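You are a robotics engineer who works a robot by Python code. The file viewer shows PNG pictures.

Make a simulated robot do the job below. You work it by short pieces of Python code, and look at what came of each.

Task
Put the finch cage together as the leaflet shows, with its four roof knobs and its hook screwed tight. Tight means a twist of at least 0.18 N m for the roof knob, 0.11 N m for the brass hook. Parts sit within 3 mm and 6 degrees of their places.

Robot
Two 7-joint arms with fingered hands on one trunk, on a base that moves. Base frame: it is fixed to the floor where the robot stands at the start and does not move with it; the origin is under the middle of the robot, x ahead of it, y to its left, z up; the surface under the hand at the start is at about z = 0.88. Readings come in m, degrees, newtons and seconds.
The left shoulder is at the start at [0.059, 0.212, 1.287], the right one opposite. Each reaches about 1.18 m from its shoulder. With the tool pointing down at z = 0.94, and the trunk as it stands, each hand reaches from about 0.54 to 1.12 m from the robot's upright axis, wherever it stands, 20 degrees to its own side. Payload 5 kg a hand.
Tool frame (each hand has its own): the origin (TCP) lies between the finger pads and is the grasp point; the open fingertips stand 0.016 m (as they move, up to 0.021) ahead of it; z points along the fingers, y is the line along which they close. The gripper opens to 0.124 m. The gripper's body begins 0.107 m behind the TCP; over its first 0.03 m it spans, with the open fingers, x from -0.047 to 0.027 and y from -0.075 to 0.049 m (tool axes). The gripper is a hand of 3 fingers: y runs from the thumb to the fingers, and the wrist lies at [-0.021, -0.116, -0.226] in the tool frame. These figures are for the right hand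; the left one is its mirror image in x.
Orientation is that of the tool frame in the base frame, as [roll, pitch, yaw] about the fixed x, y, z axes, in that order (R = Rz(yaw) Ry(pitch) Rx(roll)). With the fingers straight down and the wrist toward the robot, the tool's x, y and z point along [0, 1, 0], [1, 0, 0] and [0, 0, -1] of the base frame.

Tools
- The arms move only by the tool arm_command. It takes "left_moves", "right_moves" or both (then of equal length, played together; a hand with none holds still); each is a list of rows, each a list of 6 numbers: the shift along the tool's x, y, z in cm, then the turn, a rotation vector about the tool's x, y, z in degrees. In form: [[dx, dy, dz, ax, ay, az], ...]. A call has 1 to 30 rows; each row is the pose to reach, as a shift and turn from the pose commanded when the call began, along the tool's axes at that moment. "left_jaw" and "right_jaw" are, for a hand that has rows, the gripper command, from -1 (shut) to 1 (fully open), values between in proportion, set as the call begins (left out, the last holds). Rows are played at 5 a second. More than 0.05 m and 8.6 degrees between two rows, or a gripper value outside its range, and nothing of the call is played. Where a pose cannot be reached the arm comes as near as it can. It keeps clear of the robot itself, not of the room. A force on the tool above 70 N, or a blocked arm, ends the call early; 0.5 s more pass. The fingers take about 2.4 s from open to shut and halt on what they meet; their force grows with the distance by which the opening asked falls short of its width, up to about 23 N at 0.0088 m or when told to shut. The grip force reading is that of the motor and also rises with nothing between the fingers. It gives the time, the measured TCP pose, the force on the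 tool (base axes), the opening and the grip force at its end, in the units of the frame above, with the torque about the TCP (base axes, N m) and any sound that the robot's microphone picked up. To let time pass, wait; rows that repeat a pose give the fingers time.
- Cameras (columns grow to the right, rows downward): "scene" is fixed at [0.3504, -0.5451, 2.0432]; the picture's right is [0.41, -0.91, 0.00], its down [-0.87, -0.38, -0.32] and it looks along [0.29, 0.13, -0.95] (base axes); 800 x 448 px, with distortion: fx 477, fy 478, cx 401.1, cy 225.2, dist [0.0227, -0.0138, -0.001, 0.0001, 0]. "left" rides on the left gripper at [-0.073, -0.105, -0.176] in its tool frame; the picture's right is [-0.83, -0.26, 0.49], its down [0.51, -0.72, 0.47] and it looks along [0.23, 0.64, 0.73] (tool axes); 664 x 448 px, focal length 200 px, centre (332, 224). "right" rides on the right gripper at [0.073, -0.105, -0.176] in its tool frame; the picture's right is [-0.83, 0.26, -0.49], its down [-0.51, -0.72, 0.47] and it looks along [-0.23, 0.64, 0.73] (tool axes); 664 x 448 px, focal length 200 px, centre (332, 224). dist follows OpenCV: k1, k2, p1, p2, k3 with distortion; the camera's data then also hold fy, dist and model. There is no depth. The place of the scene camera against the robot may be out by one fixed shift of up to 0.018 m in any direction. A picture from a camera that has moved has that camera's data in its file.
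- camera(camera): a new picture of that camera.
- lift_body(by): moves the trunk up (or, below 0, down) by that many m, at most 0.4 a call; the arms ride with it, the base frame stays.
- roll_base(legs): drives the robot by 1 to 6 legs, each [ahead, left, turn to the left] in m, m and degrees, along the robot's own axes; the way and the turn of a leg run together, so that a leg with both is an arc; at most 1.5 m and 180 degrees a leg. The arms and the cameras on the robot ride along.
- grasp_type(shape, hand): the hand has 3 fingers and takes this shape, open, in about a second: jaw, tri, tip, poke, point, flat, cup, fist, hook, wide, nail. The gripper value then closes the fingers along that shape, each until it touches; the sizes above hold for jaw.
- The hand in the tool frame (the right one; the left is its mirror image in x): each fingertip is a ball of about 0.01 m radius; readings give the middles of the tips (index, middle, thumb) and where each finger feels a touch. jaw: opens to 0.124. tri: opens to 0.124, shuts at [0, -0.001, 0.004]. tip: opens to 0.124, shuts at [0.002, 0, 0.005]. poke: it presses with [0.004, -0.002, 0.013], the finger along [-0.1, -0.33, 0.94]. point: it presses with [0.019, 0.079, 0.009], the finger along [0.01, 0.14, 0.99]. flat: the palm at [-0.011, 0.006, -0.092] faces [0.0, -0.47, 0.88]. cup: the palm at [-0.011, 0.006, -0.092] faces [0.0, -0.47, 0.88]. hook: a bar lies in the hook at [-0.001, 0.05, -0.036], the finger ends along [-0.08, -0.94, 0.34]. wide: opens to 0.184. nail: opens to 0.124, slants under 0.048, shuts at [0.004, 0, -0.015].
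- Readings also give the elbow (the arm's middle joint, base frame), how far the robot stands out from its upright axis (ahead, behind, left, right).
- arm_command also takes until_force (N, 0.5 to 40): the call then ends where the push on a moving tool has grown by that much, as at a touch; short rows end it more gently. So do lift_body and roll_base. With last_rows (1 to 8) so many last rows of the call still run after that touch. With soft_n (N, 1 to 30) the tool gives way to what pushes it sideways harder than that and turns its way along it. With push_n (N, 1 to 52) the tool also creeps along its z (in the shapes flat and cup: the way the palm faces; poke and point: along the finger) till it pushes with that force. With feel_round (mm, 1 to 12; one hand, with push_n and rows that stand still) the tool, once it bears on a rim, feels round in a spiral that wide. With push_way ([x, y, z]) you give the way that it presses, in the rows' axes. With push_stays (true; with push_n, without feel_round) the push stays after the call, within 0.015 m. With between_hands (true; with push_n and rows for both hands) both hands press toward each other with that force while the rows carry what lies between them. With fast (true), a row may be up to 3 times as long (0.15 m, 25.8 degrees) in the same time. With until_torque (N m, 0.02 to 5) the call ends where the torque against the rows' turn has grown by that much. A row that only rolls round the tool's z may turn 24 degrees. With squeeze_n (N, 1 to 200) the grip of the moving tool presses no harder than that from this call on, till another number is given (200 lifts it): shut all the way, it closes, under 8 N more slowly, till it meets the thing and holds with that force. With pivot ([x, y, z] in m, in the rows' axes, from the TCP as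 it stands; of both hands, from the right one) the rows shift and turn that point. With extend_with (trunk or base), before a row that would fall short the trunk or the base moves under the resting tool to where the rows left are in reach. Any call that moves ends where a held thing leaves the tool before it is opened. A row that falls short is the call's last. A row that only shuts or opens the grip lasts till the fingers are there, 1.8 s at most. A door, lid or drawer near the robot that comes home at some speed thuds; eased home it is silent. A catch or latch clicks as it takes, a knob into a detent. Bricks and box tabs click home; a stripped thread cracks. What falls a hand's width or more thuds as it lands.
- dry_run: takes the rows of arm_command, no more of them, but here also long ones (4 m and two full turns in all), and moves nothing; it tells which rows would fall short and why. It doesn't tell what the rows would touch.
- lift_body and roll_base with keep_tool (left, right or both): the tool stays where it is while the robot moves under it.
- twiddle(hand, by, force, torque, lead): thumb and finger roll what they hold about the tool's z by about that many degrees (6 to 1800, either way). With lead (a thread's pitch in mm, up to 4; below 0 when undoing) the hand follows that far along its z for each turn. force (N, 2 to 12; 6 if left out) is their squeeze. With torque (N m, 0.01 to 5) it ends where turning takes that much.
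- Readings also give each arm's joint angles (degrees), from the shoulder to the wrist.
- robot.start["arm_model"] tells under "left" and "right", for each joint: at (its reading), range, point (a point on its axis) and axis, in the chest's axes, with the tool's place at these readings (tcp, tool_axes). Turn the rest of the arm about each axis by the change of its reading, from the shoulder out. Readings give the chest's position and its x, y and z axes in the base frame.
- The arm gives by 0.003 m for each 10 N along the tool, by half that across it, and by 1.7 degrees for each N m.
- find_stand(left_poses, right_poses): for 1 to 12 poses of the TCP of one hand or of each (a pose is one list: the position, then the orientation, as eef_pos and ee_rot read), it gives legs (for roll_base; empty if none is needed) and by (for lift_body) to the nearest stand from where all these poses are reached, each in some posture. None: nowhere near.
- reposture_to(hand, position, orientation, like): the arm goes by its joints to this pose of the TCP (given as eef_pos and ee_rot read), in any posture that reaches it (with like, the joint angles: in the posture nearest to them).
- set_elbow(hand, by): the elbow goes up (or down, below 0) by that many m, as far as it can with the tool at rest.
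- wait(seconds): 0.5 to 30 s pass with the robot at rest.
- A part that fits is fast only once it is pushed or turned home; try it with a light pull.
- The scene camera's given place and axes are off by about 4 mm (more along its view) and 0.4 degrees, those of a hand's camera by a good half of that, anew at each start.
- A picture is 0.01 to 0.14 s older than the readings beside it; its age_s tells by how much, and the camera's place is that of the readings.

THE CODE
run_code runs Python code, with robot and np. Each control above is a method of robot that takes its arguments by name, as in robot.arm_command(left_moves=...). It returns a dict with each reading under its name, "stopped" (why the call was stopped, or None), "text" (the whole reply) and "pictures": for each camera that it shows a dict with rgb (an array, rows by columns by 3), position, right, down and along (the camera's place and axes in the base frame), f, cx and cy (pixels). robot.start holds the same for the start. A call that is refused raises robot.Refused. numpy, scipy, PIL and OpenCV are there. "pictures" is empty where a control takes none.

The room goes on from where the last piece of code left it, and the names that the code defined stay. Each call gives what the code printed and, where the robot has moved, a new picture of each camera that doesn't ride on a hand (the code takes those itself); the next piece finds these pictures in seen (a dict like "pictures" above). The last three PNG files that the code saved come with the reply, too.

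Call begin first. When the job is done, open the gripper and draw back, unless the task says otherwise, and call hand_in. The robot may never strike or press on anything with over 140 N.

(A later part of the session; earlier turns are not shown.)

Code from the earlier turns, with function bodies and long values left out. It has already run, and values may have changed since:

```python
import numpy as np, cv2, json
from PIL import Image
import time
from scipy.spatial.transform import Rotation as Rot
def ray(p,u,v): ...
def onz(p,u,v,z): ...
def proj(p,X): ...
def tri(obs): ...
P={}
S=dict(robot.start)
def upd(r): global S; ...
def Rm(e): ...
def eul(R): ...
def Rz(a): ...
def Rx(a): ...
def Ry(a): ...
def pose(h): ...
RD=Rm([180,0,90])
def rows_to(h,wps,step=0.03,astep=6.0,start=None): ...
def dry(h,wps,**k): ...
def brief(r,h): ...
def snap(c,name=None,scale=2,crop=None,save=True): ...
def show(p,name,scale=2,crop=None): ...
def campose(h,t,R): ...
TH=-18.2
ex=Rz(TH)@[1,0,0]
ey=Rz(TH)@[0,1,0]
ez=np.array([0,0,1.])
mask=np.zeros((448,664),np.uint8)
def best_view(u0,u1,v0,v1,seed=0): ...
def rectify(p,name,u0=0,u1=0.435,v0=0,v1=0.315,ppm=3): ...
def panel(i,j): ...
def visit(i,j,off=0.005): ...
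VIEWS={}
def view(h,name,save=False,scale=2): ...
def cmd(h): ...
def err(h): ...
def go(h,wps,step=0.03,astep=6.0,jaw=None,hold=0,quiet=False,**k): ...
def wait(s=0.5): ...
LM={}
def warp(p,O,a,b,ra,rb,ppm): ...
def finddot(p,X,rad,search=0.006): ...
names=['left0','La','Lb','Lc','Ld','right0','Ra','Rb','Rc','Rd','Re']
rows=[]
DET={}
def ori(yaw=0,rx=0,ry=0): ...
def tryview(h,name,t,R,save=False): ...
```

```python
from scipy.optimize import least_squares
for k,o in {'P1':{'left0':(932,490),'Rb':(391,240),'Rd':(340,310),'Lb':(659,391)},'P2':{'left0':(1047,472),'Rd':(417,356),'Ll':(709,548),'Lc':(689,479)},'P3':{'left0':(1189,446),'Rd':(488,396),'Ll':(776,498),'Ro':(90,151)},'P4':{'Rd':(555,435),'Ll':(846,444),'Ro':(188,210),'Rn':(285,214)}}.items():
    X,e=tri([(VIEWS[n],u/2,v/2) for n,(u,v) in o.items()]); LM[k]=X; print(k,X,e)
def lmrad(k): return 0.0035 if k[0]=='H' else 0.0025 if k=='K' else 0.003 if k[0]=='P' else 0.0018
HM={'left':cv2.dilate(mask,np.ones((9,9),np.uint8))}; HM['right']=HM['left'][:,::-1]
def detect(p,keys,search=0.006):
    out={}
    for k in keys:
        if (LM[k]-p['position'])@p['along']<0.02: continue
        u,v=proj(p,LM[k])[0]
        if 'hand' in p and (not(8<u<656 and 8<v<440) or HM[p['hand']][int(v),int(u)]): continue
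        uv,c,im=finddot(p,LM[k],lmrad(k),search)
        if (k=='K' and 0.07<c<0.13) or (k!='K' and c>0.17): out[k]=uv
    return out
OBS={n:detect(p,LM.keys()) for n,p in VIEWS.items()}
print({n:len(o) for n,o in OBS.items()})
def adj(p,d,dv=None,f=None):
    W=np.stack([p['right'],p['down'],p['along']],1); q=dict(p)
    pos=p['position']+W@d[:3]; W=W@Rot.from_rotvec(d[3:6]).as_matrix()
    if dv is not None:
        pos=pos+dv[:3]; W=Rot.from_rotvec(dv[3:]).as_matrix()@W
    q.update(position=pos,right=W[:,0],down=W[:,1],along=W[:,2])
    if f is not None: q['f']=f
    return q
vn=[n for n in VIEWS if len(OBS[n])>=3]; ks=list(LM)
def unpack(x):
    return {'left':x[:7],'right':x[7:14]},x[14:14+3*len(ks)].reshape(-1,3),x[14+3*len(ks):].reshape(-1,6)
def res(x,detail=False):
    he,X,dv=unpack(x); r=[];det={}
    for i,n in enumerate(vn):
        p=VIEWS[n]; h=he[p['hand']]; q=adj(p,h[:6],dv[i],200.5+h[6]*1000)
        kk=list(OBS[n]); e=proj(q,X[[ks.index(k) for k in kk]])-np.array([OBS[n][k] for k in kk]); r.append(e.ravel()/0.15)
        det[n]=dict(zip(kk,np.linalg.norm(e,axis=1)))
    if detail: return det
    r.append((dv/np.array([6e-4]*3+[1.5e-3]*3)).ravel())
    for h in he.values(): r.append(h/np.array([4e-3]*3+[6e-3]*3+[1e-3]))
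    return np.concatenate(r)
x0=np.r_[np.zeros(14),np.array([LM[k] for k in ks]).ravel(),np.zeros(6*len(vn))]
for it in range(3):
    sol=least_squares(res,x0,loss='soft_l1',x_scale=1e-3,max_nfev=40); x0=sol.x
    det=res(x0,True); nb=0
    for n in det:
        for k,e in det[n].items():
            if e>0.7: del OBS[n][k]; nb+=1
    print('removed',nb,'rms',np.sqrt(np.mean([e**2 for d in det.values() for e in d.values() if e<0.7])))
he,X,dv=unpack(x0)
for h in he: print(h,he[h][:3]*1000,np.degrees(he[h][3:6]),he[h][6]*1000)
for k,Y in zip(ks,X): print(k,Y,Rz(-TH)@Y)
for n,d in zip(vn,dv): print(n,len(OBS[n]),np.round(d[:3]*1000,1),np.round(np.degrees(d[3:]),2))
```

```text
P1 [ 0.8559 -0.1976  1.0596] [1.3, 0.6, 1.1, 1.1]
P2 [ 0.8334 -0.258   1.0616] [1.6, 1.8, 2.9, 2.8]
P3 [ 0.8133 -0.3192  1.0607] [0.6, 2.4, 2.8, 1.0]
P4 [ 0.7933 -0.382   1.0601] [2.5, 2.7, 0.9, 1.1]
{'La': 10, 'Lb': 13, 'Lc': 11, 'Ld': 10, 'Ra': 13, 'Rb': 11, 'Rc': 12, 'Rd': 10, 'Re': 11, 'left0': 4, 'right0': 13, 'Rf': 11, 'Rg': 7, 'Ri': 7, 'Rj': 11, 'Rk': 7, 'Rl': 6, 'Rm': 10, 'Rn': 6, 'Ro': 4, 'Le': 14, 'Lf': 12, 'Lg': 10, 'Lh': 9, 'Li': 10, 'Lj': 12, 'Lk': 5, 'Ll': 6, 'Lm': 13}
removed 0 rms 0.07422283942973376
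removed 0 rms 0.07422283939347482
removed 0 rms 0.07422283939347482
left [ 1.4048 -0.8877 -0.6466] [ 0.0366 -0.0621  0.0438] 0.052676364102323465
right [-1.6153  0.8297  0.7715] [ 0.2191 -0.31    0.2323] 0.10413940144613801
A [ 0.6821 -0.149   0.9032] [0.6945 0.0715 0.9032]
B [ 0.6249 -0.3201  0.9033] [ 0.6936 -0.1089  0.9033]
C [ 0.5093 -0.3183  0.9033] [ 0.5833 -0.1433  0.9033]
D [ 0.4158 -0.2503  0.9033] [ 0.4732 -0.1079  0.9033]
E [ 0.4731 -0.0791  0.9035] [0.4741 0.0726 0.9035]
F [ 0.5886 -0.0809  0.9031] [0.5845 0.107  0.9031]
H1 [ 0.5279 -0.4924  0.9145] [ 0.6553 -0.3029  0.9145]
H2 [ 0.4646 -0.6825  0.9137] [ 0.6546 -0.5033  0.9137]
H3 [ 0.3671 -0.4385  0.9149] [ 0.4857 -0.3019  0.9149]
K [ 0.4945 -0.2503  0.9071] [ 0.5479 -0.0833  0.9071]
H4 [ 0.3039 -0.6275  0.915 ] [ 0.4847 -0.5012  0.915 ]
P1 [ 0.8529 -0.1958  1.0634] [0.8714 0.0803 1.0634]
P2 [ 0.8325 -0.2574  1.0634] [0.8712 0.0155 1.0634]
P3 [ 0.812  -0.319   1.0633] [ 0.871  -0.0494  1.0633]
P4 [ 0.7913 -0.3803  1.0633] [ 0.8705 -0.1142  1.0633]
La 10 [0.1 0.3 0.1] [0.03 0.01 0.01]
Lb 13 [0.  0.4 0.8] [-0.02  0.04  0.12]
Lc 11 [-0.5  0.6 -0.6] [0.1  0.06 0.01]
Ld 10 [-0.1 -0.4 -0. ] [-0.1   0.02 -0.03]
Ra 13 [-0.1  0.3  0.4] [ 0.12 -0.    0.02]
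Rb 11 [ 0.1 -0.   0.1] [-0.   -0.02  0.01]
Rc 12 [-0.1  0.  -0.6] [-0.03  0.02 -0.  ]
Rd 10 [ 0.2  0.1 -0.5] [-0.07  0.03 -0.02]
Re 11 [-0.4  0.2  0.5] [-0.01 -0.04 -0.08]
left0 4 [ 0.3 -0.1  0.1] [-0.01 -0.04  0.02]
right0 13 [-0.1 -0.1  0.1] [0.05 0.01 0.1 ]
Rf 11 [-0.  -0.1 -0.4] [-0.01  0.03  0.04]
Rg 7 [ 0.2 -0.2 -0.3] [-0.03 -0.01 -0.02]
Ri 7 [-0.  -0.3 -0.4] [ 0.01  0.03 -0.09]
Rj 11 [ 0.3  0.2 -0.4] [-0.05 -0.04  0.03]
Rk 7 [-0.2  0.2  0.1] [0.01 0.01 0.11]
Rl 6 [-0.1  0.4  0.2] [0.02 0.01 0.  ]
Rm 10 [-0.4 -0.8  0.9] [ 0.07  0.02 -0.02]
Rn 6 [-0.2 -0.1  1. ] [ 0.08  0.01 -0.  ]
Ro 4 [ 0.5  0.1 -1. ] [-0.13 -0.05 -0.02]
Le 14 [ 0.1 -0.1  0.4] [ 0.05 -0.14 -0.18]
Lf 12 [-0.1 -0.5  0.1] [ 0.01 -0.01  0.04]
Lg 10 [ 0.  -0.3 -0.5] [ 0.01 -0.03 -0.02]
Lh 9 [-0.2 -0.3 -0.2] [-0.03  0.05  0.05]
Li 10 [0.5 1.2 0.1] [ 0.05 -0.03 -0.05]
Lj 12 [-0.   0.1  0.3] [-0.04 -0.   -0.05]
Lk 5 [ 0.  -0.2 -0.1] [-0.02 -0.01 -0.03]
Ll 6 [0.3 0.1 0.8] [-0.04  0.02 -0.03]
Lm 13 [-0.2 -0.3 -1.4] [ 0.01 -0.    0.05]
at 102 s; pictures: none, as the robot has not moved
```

```python
for k,Y in zip(ks,X): LM[k]=Y.copy()
HE={h:he[h].copy() for h in he}
for i,n in enumerate(vn):
    h=HE[VIEWS[n]['hand']]; VIEWS[n]=adj(VIEWS[n],h[:6],dv[i],200.5+h[6]*1000); P[n]=VIEWS[n]
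a1=np.degrees(np.arctan2(*(LM['A']+LM['B']-LM['D']-LM['E'])[[1,0]])); a2=np.degrees(np.arctan2(*(LM['A']+LM['E']-LM['B']-LM['D'])[[1,0]]))-90
print(a1,a2); TH=(a1+a2)/2
RTab=Rz(TH); ex=RTab@[1,0,0]; ey=RTab@[0,1,0]
CC=np.mean([LM[k] for k in 'ABDE'],0); CC[2]=0; print('centre',CC)
def W(x,y=None,z=None):
    v=np.array(x,float) if y is None else np.array([x,y,z],float)
    return v@RTab.T+CC
def T(X): return (np.array(X)-CC)@RTab
for k in LM: print(k,T(LM[k]))
LIVE=list(LM)
def loc(p,keys=None,verbose=True,prior=(6e-4,1.5e-3),search=0.004):
    o=detect(p,keys or LIVE,search)
    if len(o)<2:
        if verbose: print('loc: only',len(o))
        return p
    kk=list(o)
    for it in range(3):
        XX=np.array([LM[k] for k in kk]);uv=np.array([o[k] for k in kk])
        f=lambda d: np.r_[((proj(adj(p,np.zeros(6),d),XX)-uv)/0.12).ravel(),d[:3]/prior[0],d[3:]/prior[1]]
        s=least_squares(f,np.zeros(6),loss='soft_l1',x_scale=1e-3)
        q=adj(p,np.zeros(6),s.x); e=np.linalg.norm(proj(q,XX)-uv,axis=1)
        if e.max()<0.5 or len(kk)<=2: break
        kk=[k for k,ee in zip(kk,e) if ee<0.5] if (e<0.5).sum()>=2 else [k for k,ee in zip(kk,e) if ee<e.max()]
    if verbose: print('loc',len(kk),'of',len(o),np.round(s.x[:3]*1000,1),np.round(np.degrees(s.x[3:]),2),'rms',round(float(np.sqrt((e**2).mean())),2))
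    q['dv']=s.x; q['nloc']=len(kk)
    return q
sc=snap('scene',save=False)
o={'P1':(716,220),'P4':(840,322),'H2':(964,721),'K':(640,546)}
print({k:(proj(sc,LM[k])[0]*2,v) for k,v in o.items()})
XX=np.array([LM[k] for k in o]);uv=np.array(list(o.values()))/2
s=least_squares(lambda d: np.r_[(proj(adj(sc,np.zeros(6),d),XX)-uv).ravel()/0.5,d[:3]/0.015,d[3:]/0.007],np.zeros(6),x_scale=1e-3)
sc1=adj(sc,np.zeros(6),s.x); print(s.x)
sc2=loc(sc1,prior=(0.01,0.01)); SCN={k:sc2[k] for k in ['position','right','down','along']}
def scene():
    p=snap('scene',save=False); p.update(SCN); return p
def top(p,z,xr,yr,ppm=4,grid=0.01,label=True):
    """top view in table frame; up=+x, left=+y"""
    im=warp(p,W(0,0,z),-ey,-ex,(-yr[1],-yr[0]),(-xr[1],-xr[0]),ppm).copy()
    if grid: drawgrid(im,-yr[1],-xr[1],ppm,grid,-1,-1)
    return im
def drawgrid(im,s0,t0,ppm,grid,ss=1,st=1):
    H,Wd=im.shape[:2]; k=ppm*1000
    S_=np.arange(np.ceil(s0/grid-1e-6),(s0+Wd/k)/grid)*grid; T_=np.arange(np.ceil(t0/grid-1e-6),(t0+H/k)/grid)*grid
    for s in S_:
        for t in T_:
            cv2.circle(im,(int(round((s-s0)*k)),int(round((t-t0)*k))),1,(0,255,255),-1)
    ev=max(1,int(np.ceil(34/(grid*k))))
    for s in S_:
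        if round(s/grid)%ev==0: cv2.putText(im,f'{ss*s*1000:.0f}',(int((s-s0)*k)-10,10),0,0.35,(255,255,255))
    for t in T_:
        if round(t/grid)%ev==0: cv2.putText(im,f'{st*t*1000:.0f}',(0,int((t-t0)*k)+4),0,0.35,(255,255,255))
def sv(im,name): Image.fromarray(im).save(name+'.png')
sv(top(VIEWS['Lj'],0.907,(-0.13,0.13),(-0.15,0.15)),'t1')
sv(top(VIEWS['Rf'],0.907,(-0.13,0.13),(-0.15,0.15)),'t2')
```

```text
-18.466184244574396 -18.49057360883056
centre [ 0.549  -0.1996  0.    ]
A [0.1102 0.0902 0.9032]
B [ 0.1102 -0.0902  0.9033]
C [-0.     -0.1252  0.9033]
D [-0.1102 -0.0903  0.9033]
E [-0.1102  0.0902  0.9035]
F [-0.      0.1252  0.9031]
H1 [ 0.0728 -0.2843  0.9145]
H2 [ 0.073  -0.4847  0.9137]
H3 [-0.0968 -0.2842  0.9149]
K [-0.0357 -0.0653  0.9071]
H4 [-0.0968 -0.4835  0.915 ]
P1 [0.287  0.0999 1.0634]
P2 [0.2872 0.0351 1.0634]
P3 [ 0.2873 -0.0298  1.0633]
P4 [ 0.2871 -0.0946  1.0633]
{'P1': (array([703.9412, 232.8494]), (716, 220)), 'P4': (array([827.3227, 334.8767]), (840, 322)), 'H2': (array([953.6518, 729.7415]), (964, 721)), 'K': (array([628.0544, 555.2229]), (640, 546))}
[-0.0094  0.0044 -0.0083  0.0022  0.0044  0.0051]
loc 9 of 9 [-1.   0.7 -0.1] [ 0.01 -0.13 -0.09] rms 0.14
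at 102 s; pictures: t1.png, t2.png
```

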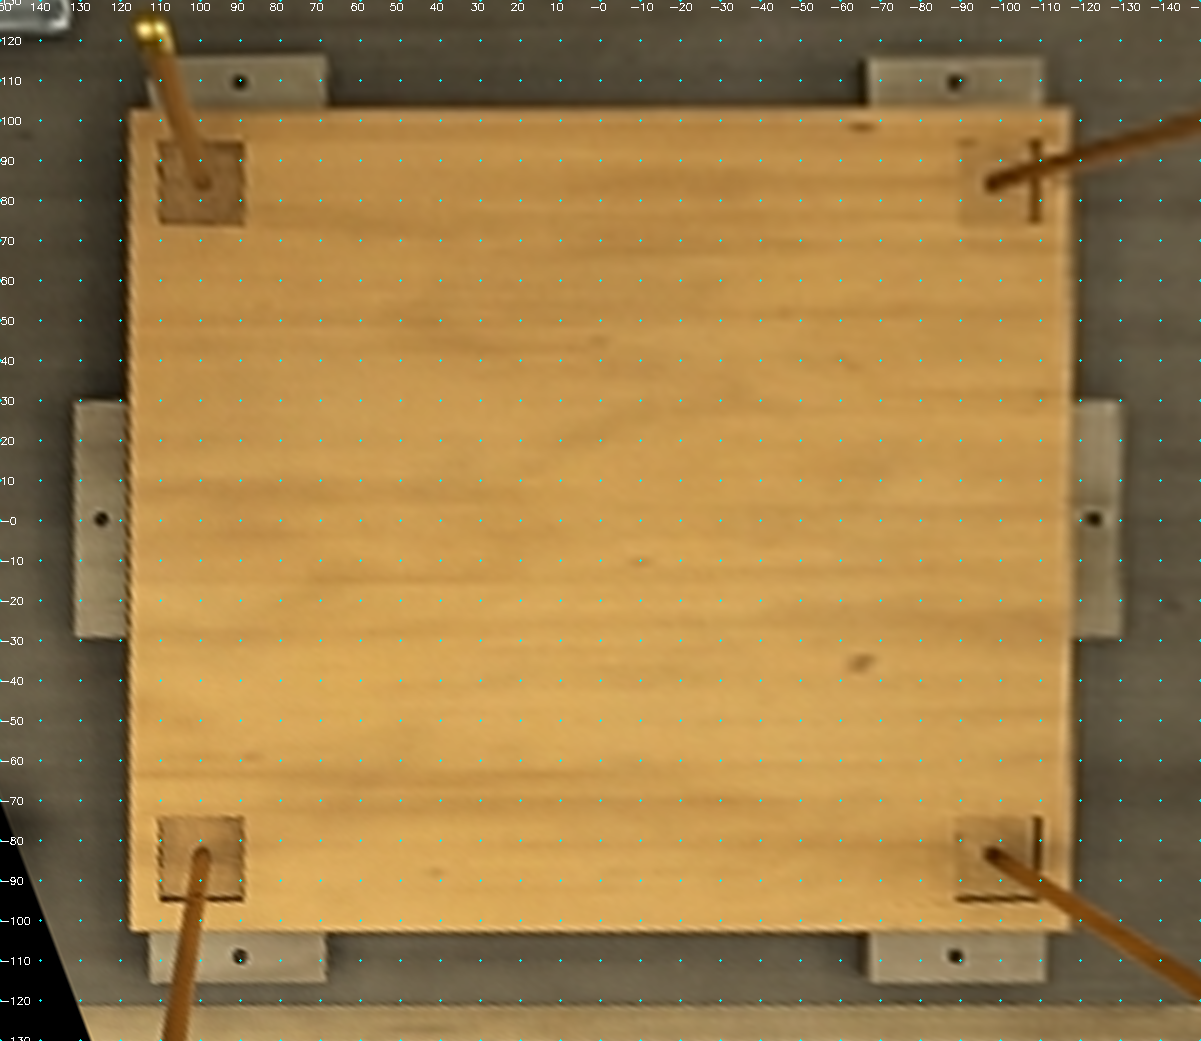

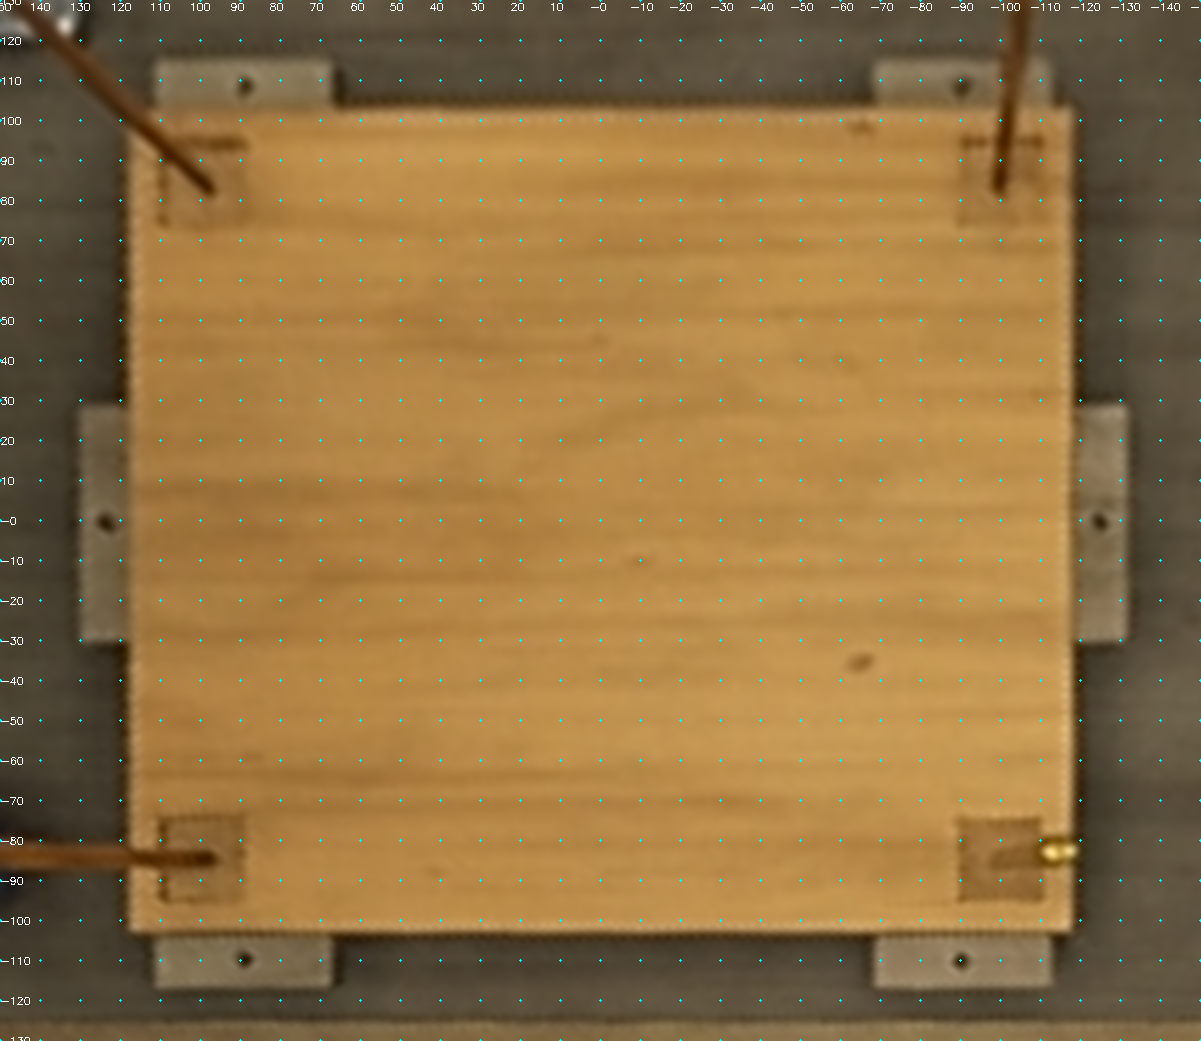

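```python
def sidex(p,x,yr,zr,ppm=4,grid=0.01):
    """plane x=const, seen from the front: left=+y"""
    im=warp(p,W(x,0,0),-ey,-ez,(-yr[1],-yr[0]),(-zr[1],-zr[0]),ppm).copy()
    if grid: drawgrid(im,-yr[1],-zr[1],ppm,grid,-1,-1)
    return im
def sidey(p,y,xr,zr,ppm=4,grid=0.01):
    """plane y=const: right=+x"""
    im=warp(p,W(0,y,0),ex,-ez,(xr[0],xr[1]),(-zr[1],-zr[0]),ppm).copy()
    if grid: drawgrid(im,xr[0],-zr[1],ppm,grid,1,-1)
    return im
def hs(ims):
    H=max(i.shape[0] for i in ims); return np.hstack([np.pad(i,((0,H-i.shape[0]),(0,3),(0,0))) for i in ims])
def vs(ims):
    Wd=max(i.shape[1] for i in ims); return np.vstack([np.pad(i,((0,3),(0,Wd-i.shape[1]),(0,0))) for i in ims])
for n in VIEWS: print(n,T(VIEWS[n]['position']).round(2),end='; ')
sv(vs([top(VIEWS[n],1.0634,(0.268,0.306),(-0.115,0.12),ppm=6,grid=0.005) for n in ['left0','Ll','Rk','Rd']]),'t1')
sv(hs([sidey(VIEWS['Lj'],-0.1,(-0.1,-0.07),(0.89,1.11),5),sidey(VIEWS['Lb'],-0.1,(-0.1,-0.07),(0.89,1.11),5),sidex(VIEWS['Ra'],0.085,(0.085,0.115),(0.89,1.11),5),sidex(VIEWS['Rm'],0.085,(-0.115,-0.085),(0.89,1.11),5),sidex(VIEWS['Rm'],0.277,(-0.115,0.05),(0.89,1.11),5)]),'t2')
sv(hs([top(VIEWS[n],0.901,(0.11,0.33),(0.11,0.28),ppm=4) for n in ['left0','Rk']]),'t3')
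```

```text
La [-0.01  0.17  1.48]; Lb [-0.1   0.12  1.39]; Lc [0.04 0.01 1.4 ]; Ld [-0.06  0.2   1.48]; Ra [-0.11 -0.28  1.37]; Rb [-0.03 -0.13  1.37]; Rc [-0.05 -0.2   1.37]; Rd [ 0.07 -0.1   1.37]; Re [-0.03 -0.13  1.37]; left0 [0.16 0.14 1.38]; right0 [-0.11 -0.29  1.33]; Rf [-0.09 -0.08  1.37]; Rg [-0.14 -0.12  1.34]; Ri [-0.05 -0.11  1.5 ]; Rj [ 0.   -0.11  1.33]; Rk [ 0.06 -0.17  1.34]; Rl [-0.02 -0.13  1.3 ]; Rm [-0.04 -0.34  1.34]; Rn [ 0.15 -0.43  1.34]; Ro [ 0.06 -0.42  1.37]; Le [-0.03  0.06  1.4 ]; Lf [-0.03  0.06  1.35]; Lg [-0.05  0.03  1.35]; Lh [-0.01  0.01  1.44]; Li [-0.02  0.03  1.34]; Lj [0.03 0.08 1.35]; Lk [ 0.02 -0.04  1.3 ]; Ll [ 0.14 -0.02  1.35]; Lm [0.01 0.12 1.42];
at 102 s; pictures: t1.png, t2.png, t3.png
```

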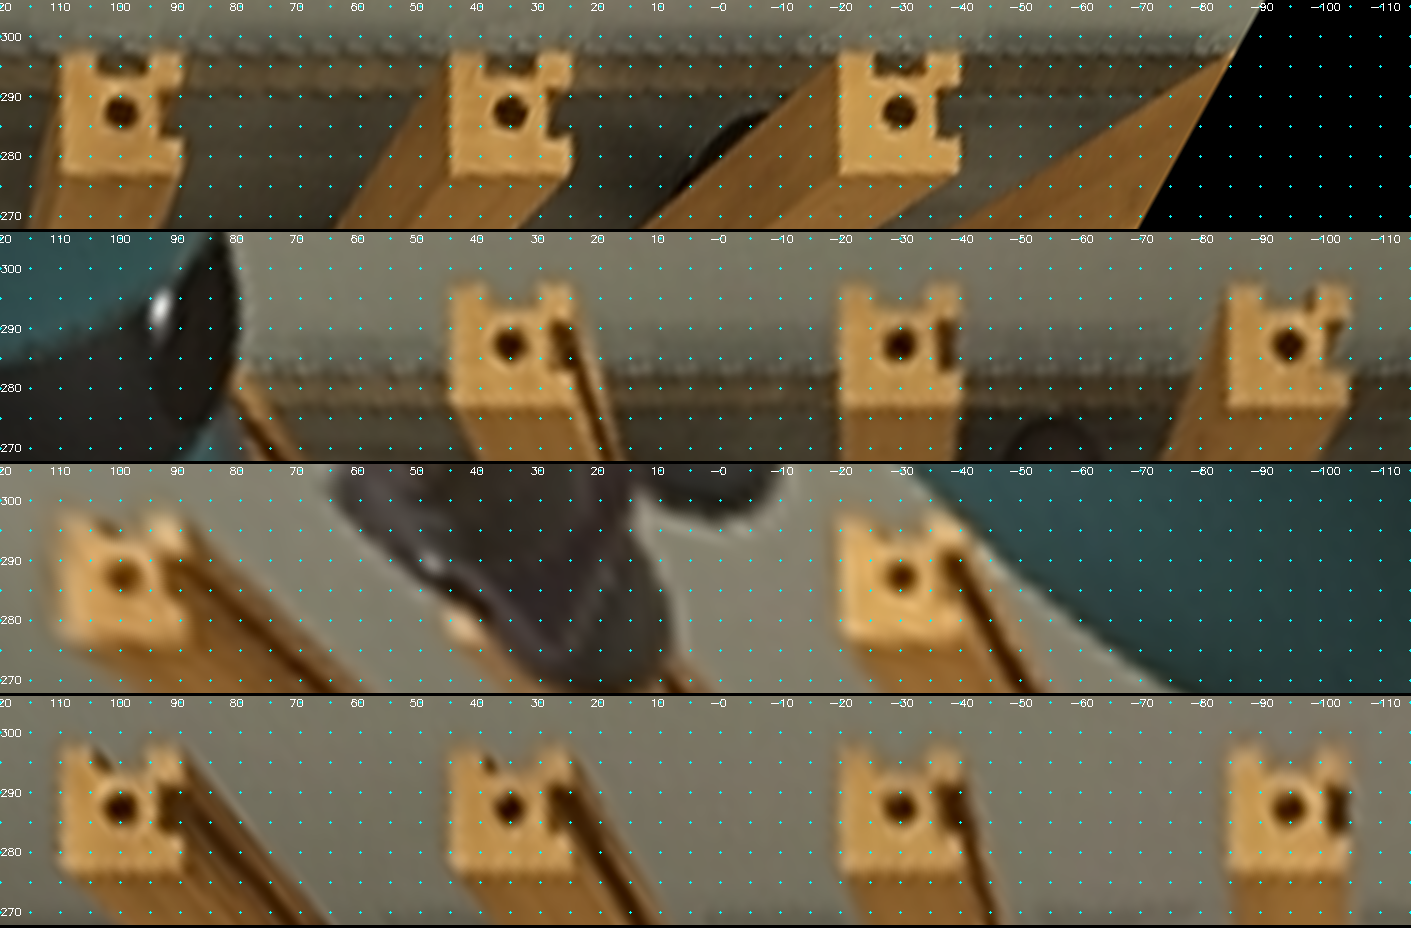

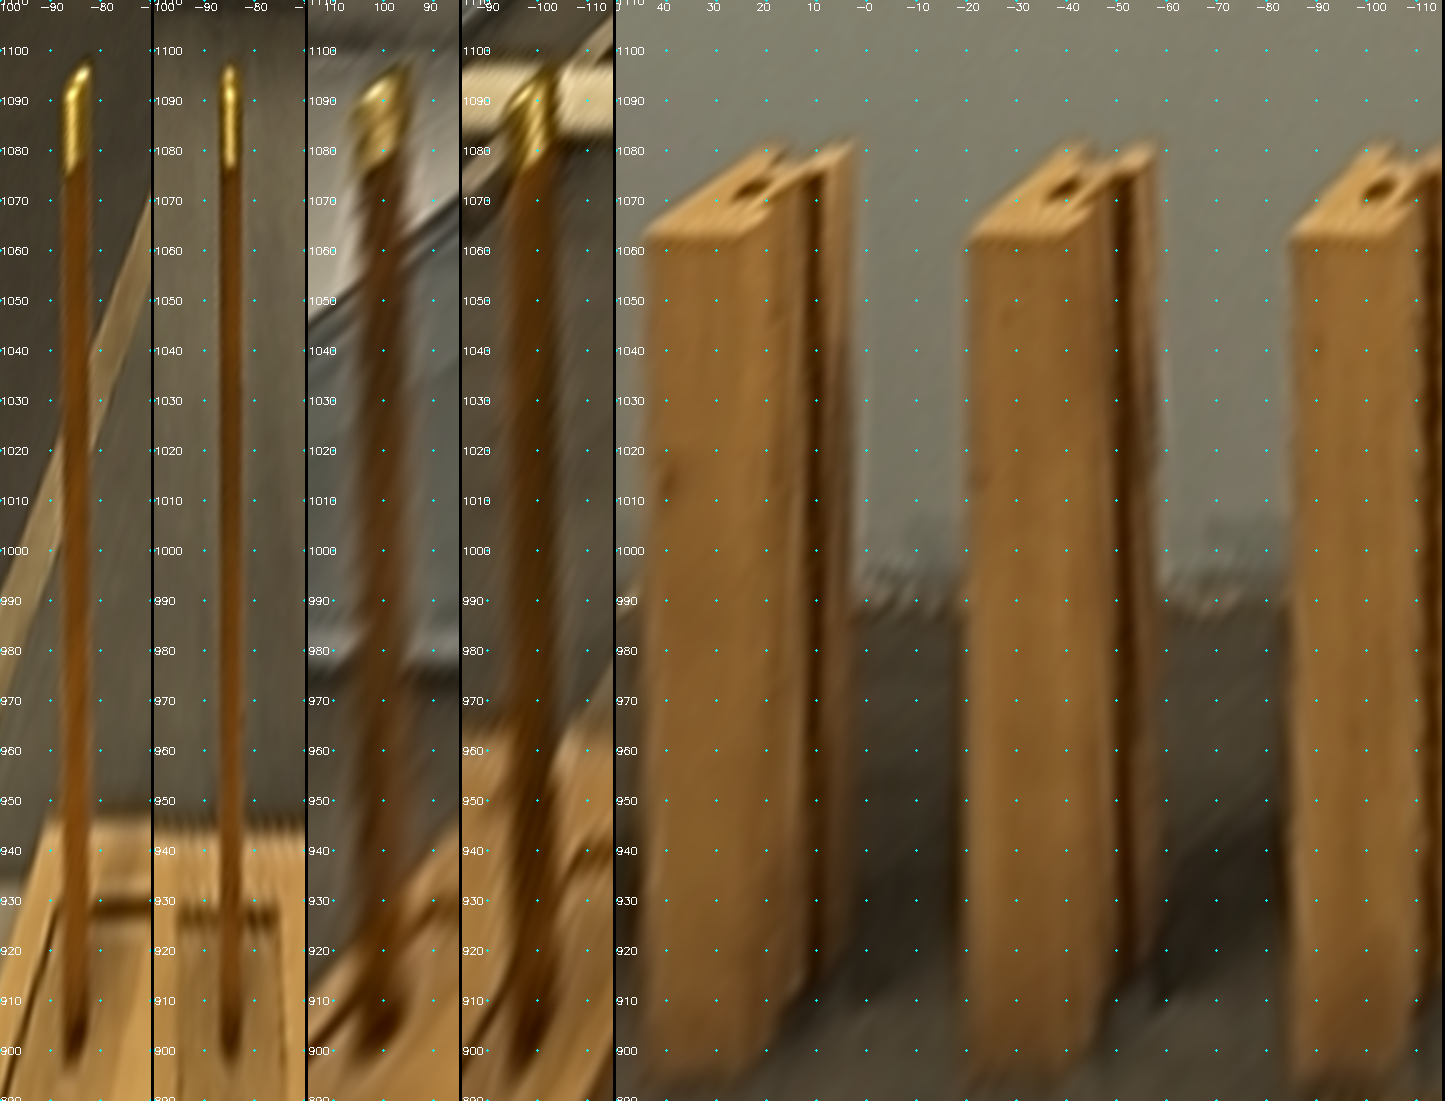

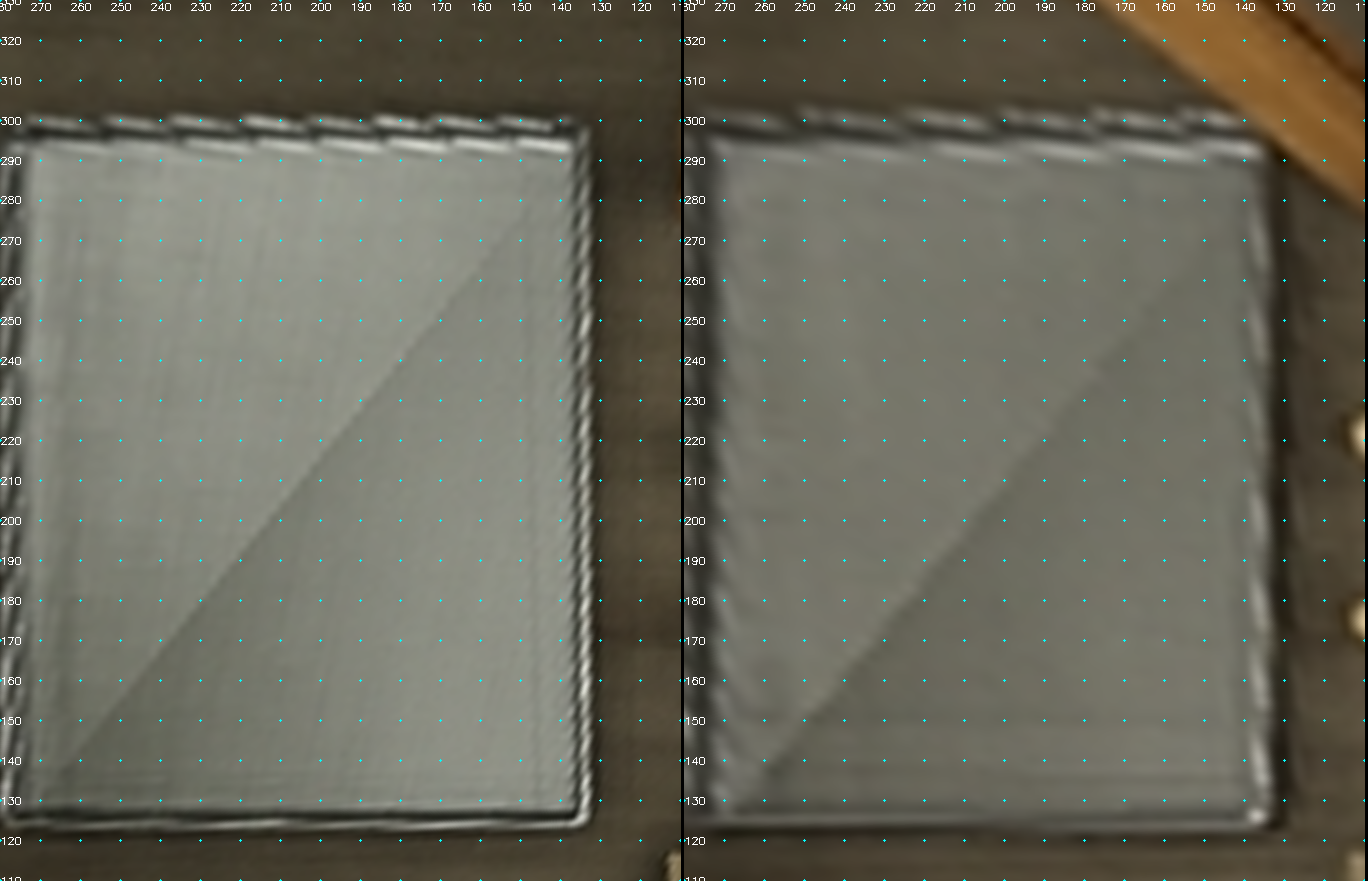

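```python
sv(hs([top(VIEWS[n],1.062,(0.11,0.33),(-0.5,-0.27),ppm=3) for n in ['Rn','Ro']]),'t1')
sv(hs([top(VIEWS[n],0.9147,(-0.13,0.11),(-0.52,-0.26),ppm=2.7) for n in ['Rm','Ra']]),'t2')
sv(top(VIEWS['Lc'],0.895,(-0.15,0.35),(-0.55,0.2),ppm=1.8,grid=0.02),'t3')
```

```text
at 102 s; pictures: t1.png, t2.png, t3.png
```

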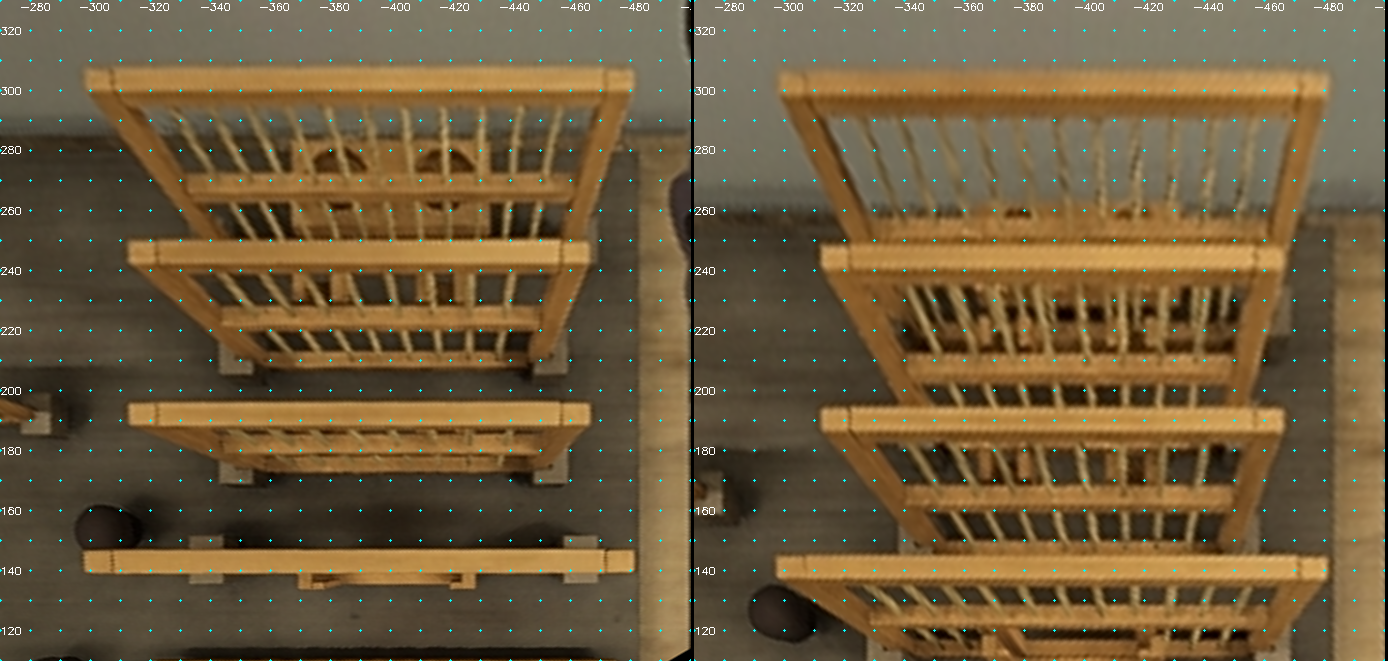

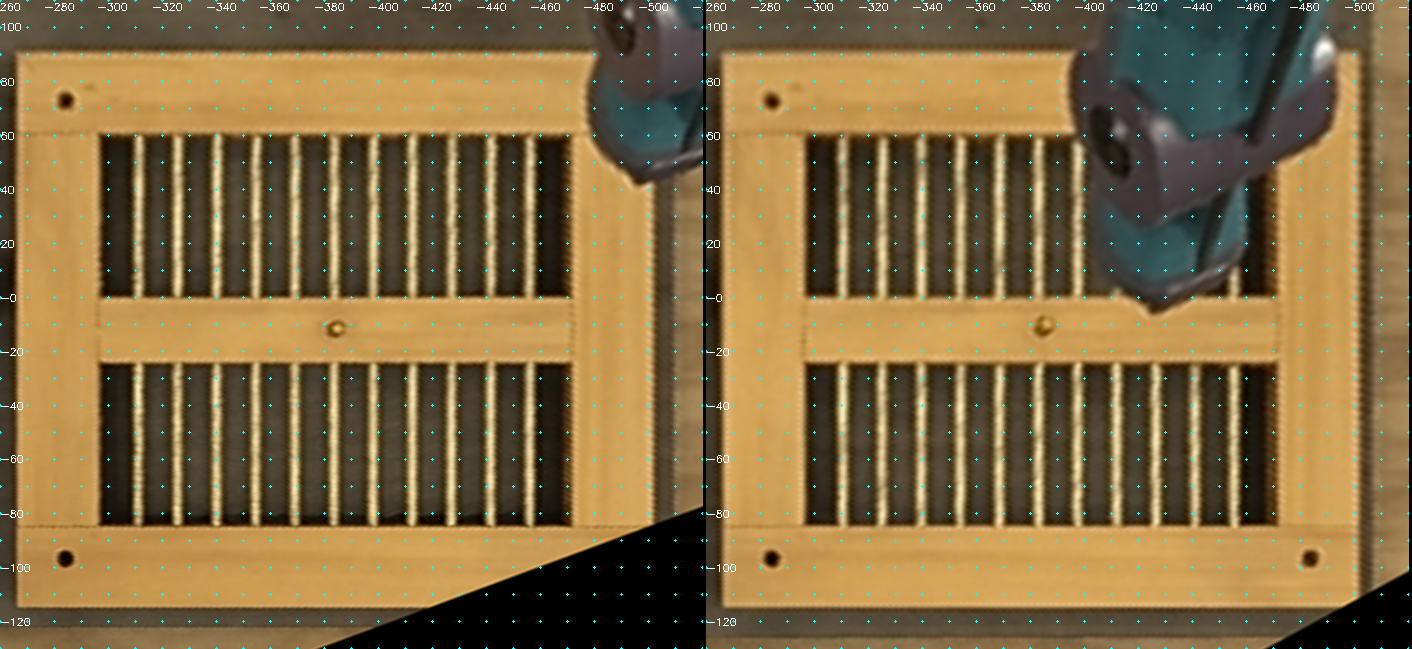

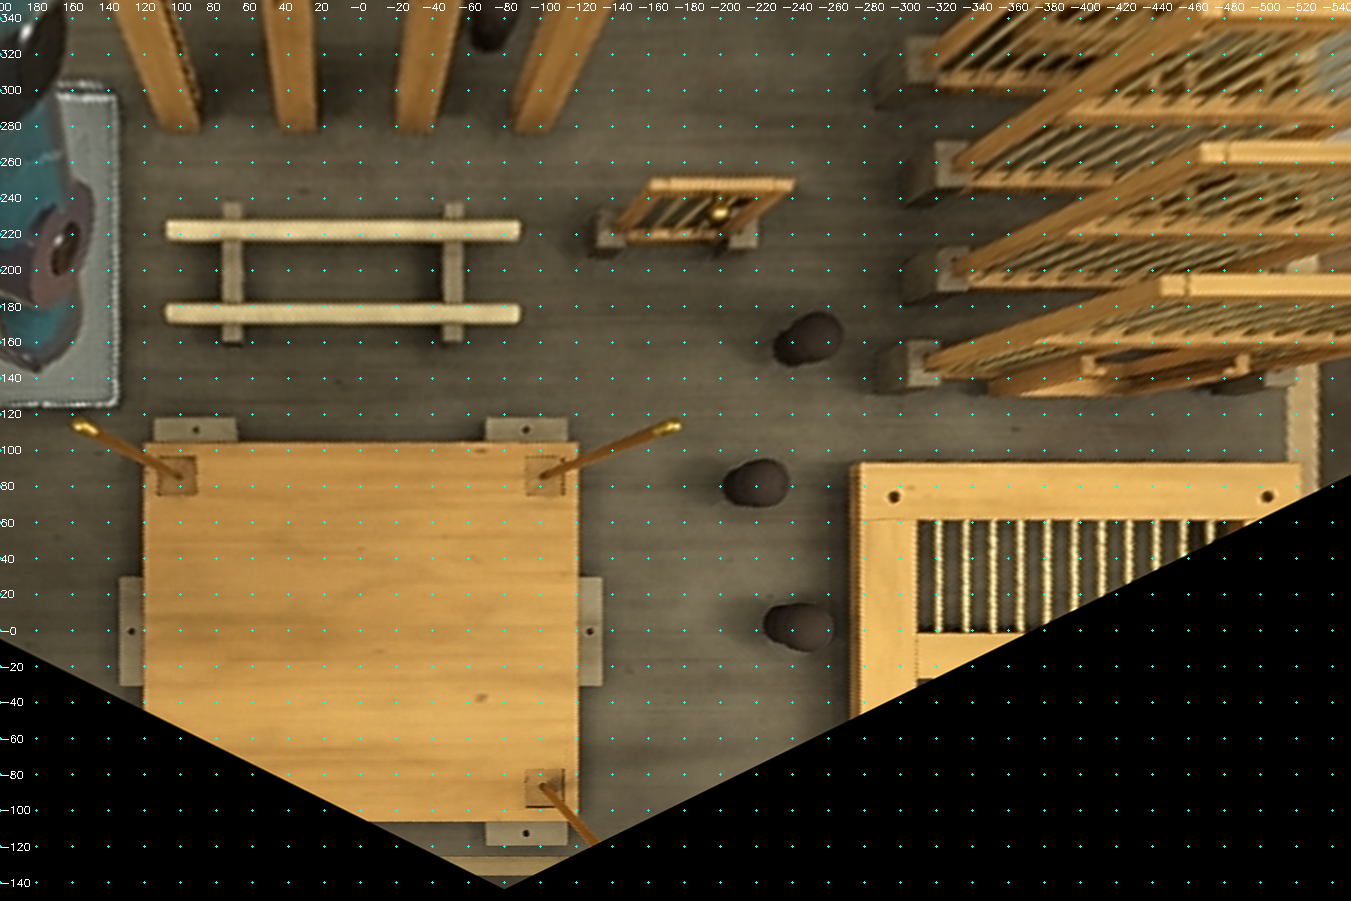

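```python
AM=robot.start['arm_model']
def chest(): return np.array(S['chest position']),np.array(S['chest axes']).T
def fk(h,q,ch=None):
    m=AM[h]; c,Rc=chest() if ch is None else ch
    R=np.eye(3);t=np.zeros(3);pts=[];axs=[]
    for i in range(7):
        a=np.array(m['axis'][i]);a=a/np.linalg.norm(a);p=np.array(m['point'][i])
        pts.append(R@p+t);axs.append(R@a)
        Ri=Rot.from_rotvec(a*np.radians(q[i]-m['at'][i])).as_matrix()
        t=R@(p-Ri@p)+t;R=R@Ri
    Rt=np.array(m['tool_axes']).T; u,_,vt=np.linalg.svd(Rt);Rt=u@vt
    return c+Rc@(R@np.array(m['tcp'])+t),Rc@R@Rt,np.array(pts)@Rc.T+c,np.array(axs)@Rc.T
for h in ['left','right']:
    t,R,pts,axs=fk(h,S[h+'_joint angles']); print(t,pose(h)[0],eul(R),S[h+'_ee_rot']); print(pts,S[h+'_elbow'],S[h+'_joint angles'])
print(T([0,0,0]))
for name,poses in dict(cage=[list(W(-0.085,-0.1,1.27))+list(eul(ori(90))),list(W(-0.085,0.1,1.06))+list(eul(ori(0))),list(W(0.085,0,1.25))+list(eul(ori(180))),list(W(0.3,-0.39,1.05))+list(eul(ori(0)))]).items():
    poses=[[float(x) for x in p] for p in poses]
    print(robot.find_stand(right_poses=poses))
```

```text
[ 0.7217 -0.1001  1.2491] [ 0.7218 -0.0999  1.2498] [179.6876   0.1294  51.5558] [179.7, 0.1, 51.5]
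[[ 0.0593  0.128   1.2882]
 [ 0.0593  0.2118  1.2882]
 [ 0.193   0.2593  1.2671]
 [ 0.518   0.3422  1.2366]
 [ 0.582   0.2344  1.311 ]
 [ 0.6436 -0.0102  1.4739]
 [ 0.6696 -0.031   1.4302]] [0.5174, 0.3435, 1.2347] [103.6, 19.3, -54.9, 99.1, 64.2, -91.5, 30.8]
[ 0.55   -0.7194  1.2003] [ 0.5493 -0.7194  1.2001] [-179.9755   -0.0869   72.0197] [179.9, -0.1, 72.0]
[[ 0.0593 -0.1279  1.2882]
 [ 0.0593 -0.2116  1.2882]
 [ 0.0487 -0.3509  1.2555]
 [ 0.0548 -0.6825  1.1965]
 [ 0.1786 -0.7135  1.267 ]
 [ 0.4333 -0.7044  1.4257]
 [ 0.4648 -0.7145  1.3818]] [0.0513, -0.6842, 1.1945] [4.8, 76.1, 48.6, 102.3, 70.1, -86.7, 17.0]
[-0.584   0.0154  0.    ]
{'stopped': None, 'text': 'legs: []\nby: 0.0', 'legs': [], 'by': 0.0, 'pictures': {}}
at 102 s; pictures: scene
```

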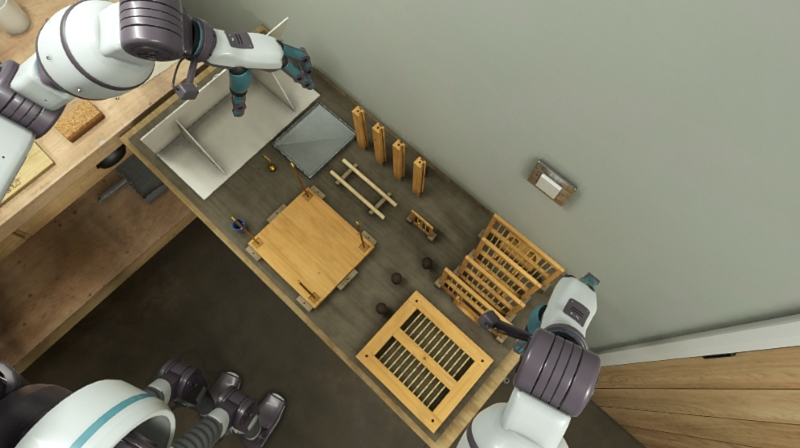

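```python
def rodr(a,th):
    K=np.array([[0,-a[2],a[1]],[a[2],0,-a[0]],[-a[1],a[0],0]]); return np.eye(3)+np.sin(th)*K+(1-np.cos(th))*K@K
MD={}
for h in AM:
    m=AM[h]; u,_,vt=np.linalg.svd(np.array(m['tool_axes']).T)
    MD[h]=dict(a=np.array([np.array(a)/np.linalg.norm(a) for a in m['axis']]),p=np.array(m['point']),at=np.array(m['at']),rng=np.array(m['range']),tcp=np.array(m['tcp']),Rt=u@vt)
def fk(h,q,ch=None):
    m=MD[h]; c,Rc=chest() if ch is None else ch
    R=Rc;t=c;pts=[];axs=[]
    for i in range(7):
        a=m['a'][i];p=m['p'][i]
        pts.append(R@p+t);axs.append(R@a)
        Ri=rodr(a,np.radians(q[i]-m['at'][i])); t=R@(p-Ri@p)+t;R=R@Ri
    return R@m['tcp']+t,R@m['Rt'],np.array(pts),np.array(axs)
def ik(h,t,R,q0,ch=None,iters=80,null=0.3):
    m=MD[h];q=np.array(q0,float);lo,hi=m['rng'].T
    for it in range(iters):
        tt,RR,pts,axs=fk(h,q,ch)
        e=np.r_[t-tt,0.3*cv2.Rodrigues(R@RR.T)[0].ravel()]
        J=np.vstack([np.cross(axs,tt-pts).T,0.3*axs.T])
        Ji=J.T@np.linalg.inv(J@J.T+1e-4*np.eye(6))
        g=np.exp(-(q-lo)/12)-np.exp(-(hi-q)/12); g=g/(np.abs(g).max()+1e-3)
        dq=Ji@e+(null*0.3*(np.eye(7)-Ji@J)@g*(1-it/iters) if it<iters-8 else 0)
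        dq*=min(1,0.3/(np.abs(dq).max()+1e-9)); q=np.clip(q+np.degrees(dq),lo,hi)
    tt,RR,pts,axs=fk(h,q,ch)
    er=np.linalg.norm(t-tt)+0.3*np.linalg.norm(cv2.Rodrigues(R@RR.T)[0])
    return q,er,min((q-lo).min(),(hi-q).min()),pts
def standch(x,y,hd,dz=0.0):
    c0=np.array([0.0413,0,1.294+dz]);Rc=np.array(robot.start['chest axes']).T
    Rr=Rz(TH+hd); return W(x,y,0)+Rr@c0,Rr@Rc
def evalp(h,pT,yaw,ch):
    best=None
    for q0 in ([30,80,30,110,60,-80,30],[70,60,10,90,90,-80,30],[80,20,-40,100,50,-90,30]):
      for q7 in (-90,90):
        q0=list(q0[:6])+[q7]
        q,er,mg,pts=ik(h,W(pT),ori(yaw),q0,ch,iters=50)
        sc=mg if er<0.002 else -er*1000
        if best is None or sc>best[0]: best=(sc,q,pts)
    return best
t0=time.time()
key=[('post pick',(0.287,0.1,1.05),90),('post pick',(0.287,-0.095,1.05),-90),('post pick',(0.287,0.1,1.05),0),('NL',(-0.085,0.1,1.27),0),('NR',(-0.085,-0.1,1.27),0),('NR',(-0.085,-0.1,1.06),90),('NR',(-0.085,-0.1,1.06),-90),('FR',(0.085,-0.1,1.27),90),('FR',(0.085,-0.1,1.27),-90),('back',(0.085,0,1.25),180),('back',(0.085,0,1.06),180),('backp',(0.3,-0.39,1.05),0),('backp',(0.3,-0.39,1.05),180)]
for st in [(-0.584,0.015,18.5,0),(-0.68,0,0,0),(-0.68,0,0,0.08),(-0.6,0.1,0,0.08)]:
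    ch=standch(*st); print(st,[(n,y,int(evalp('right',p,y,ch)[0])) for n,p,y in key])
print(time.time()-t0)
```

```text
(-0.584, 0.015, 18.5, 0) [('post pick', 90, 41), ('post pick', -90, 3), ('post pick', 0, 31), ('NL', 0, 8), ('NR', 0, -28), ('NR', 90, 6), ('NR', -90, 3), ('FR', 90, 31), ('FR', -90, 4), ('back', 180, 7), ('back', 180, 8), ('backp', 0, 51), ('backp', 180, -7)]
(-0.68, 0, 0, 0) [('post pick', 90, -27), ('post pick', -90, 7), ('post pick', 0, 29), ('NL', 0, 23), ('NR', 0, 17), ('NR', 90, 29), ('NR', -90, 0), ('FR', 90, 27), ('FR', -90, 6), ('back', 180, -25), ('back', 180, 3), ('backp', 0, 51), ('backp', 180, -163)]
(-0.68, 0, 0, 0.08) [('post pick', 90, -32), ('post pick', -90, 13), ('post pick', 0, 28), ('NL', 0, 22), ('NR', 0, 12), ('NR', 90, 30), ('NR', -90, -15), ('FR', 90, 31), ('FR', -90, 8), ('back', 180, 0), ('back', 180, 4), ('backp', 0, 57), ('backp', 180, -161)]
(-0.6, 0.1, 0, 0.08) [('post pick', 90, 40), ('post pick', -90, 5), ('post pick', 0, 44), ('NL', 0, 7), ('NR', 0, 1), ('NR', 90, 19), ('NR', -90, -28), ('FR', 90, 29), ('FR', -90, 7), ('back', 180, 3), ('back', 180, 9), ('backp', 0, 57), ('backp', 180, -94)]
10.025561332702637
at 102 s; pictures: none, as the robot has not moved
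```

```python
def view(h,name=None,save=False,scale=2,doloc=True,verbose=False):
    p=snap(h,save=False); t,R=pose(h); p['t']=t;p['R']=R;p['hand']=h
    p=adj(p,HE[h][:6],None,200.5+HE[h][6]*1000)
    if doloc: p=loc(p,verbose=verbose)
    if name: VIEWS[name]=p
    if save: show(p,name or h,scale)
    return p
def mv(h,pT,R=None,**k):
    """move to table-frame point"""
    if R is None: R=cmd(h)[1]
    return go(h,[(W(pT),R)],**k)
def ok(h,wps):
    rows=rows_to(h,wps,step=0.1,astep=20,start=cmd(h))
    t=robot.dry_run(**{h+'_moves':rows})['text']
    if 'every row' not in t: print(t); return False
    return True
def shape(h,s):
    r=upd(robot.grasp_type(shape=s,hand=h)); return r
def tp(h): return T(pose(h)[0])
wl=[(W(0.08,0.16,1.25),ori(0))]; wr=[(W(0.1,-0.16,1.22),ori(70,20,0))]
if ok('left',wl) and ok('right',wr):
    go('left',wl); go('right',wr)
    view('right','h',True,verbose=True)
```

```text
t=103.0 stop=None pos=[0.6764, -0.0739, 1.2499] rot=[179.6, 0.2, 71.8] F=[-0.1, -0.8, 0.2] T=[0.0, -0.03, 0.0] w=0.1238 gf=0.1
   > left joints allow a turn about the tool's z of: [210.0, -150.0]
   err [ 0.8 -0.7 -0.1] [-0.32 -0.32  0.28]
t=106.8 stop=None pos=[0.5926, -0.3819, 1.2179] rot=[161.3, -6.9, 142.5] F=[0.4, -0.6, -0.4] T=[0.01, 0.02, -0.04] w=0.1237 gf=0.1
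   > right joints allow a turn about the tool's z of: [220.0, -150.0]
   err [-0.5  1.2 -2.1] [-0.03  0.25 -0.12]
loc 6 of 6 [ 0.4  0.4 -0.1] [ 0.03 -0.07 -0.02] rms 0.09
at 107 s; pictures: scene, h.png
```

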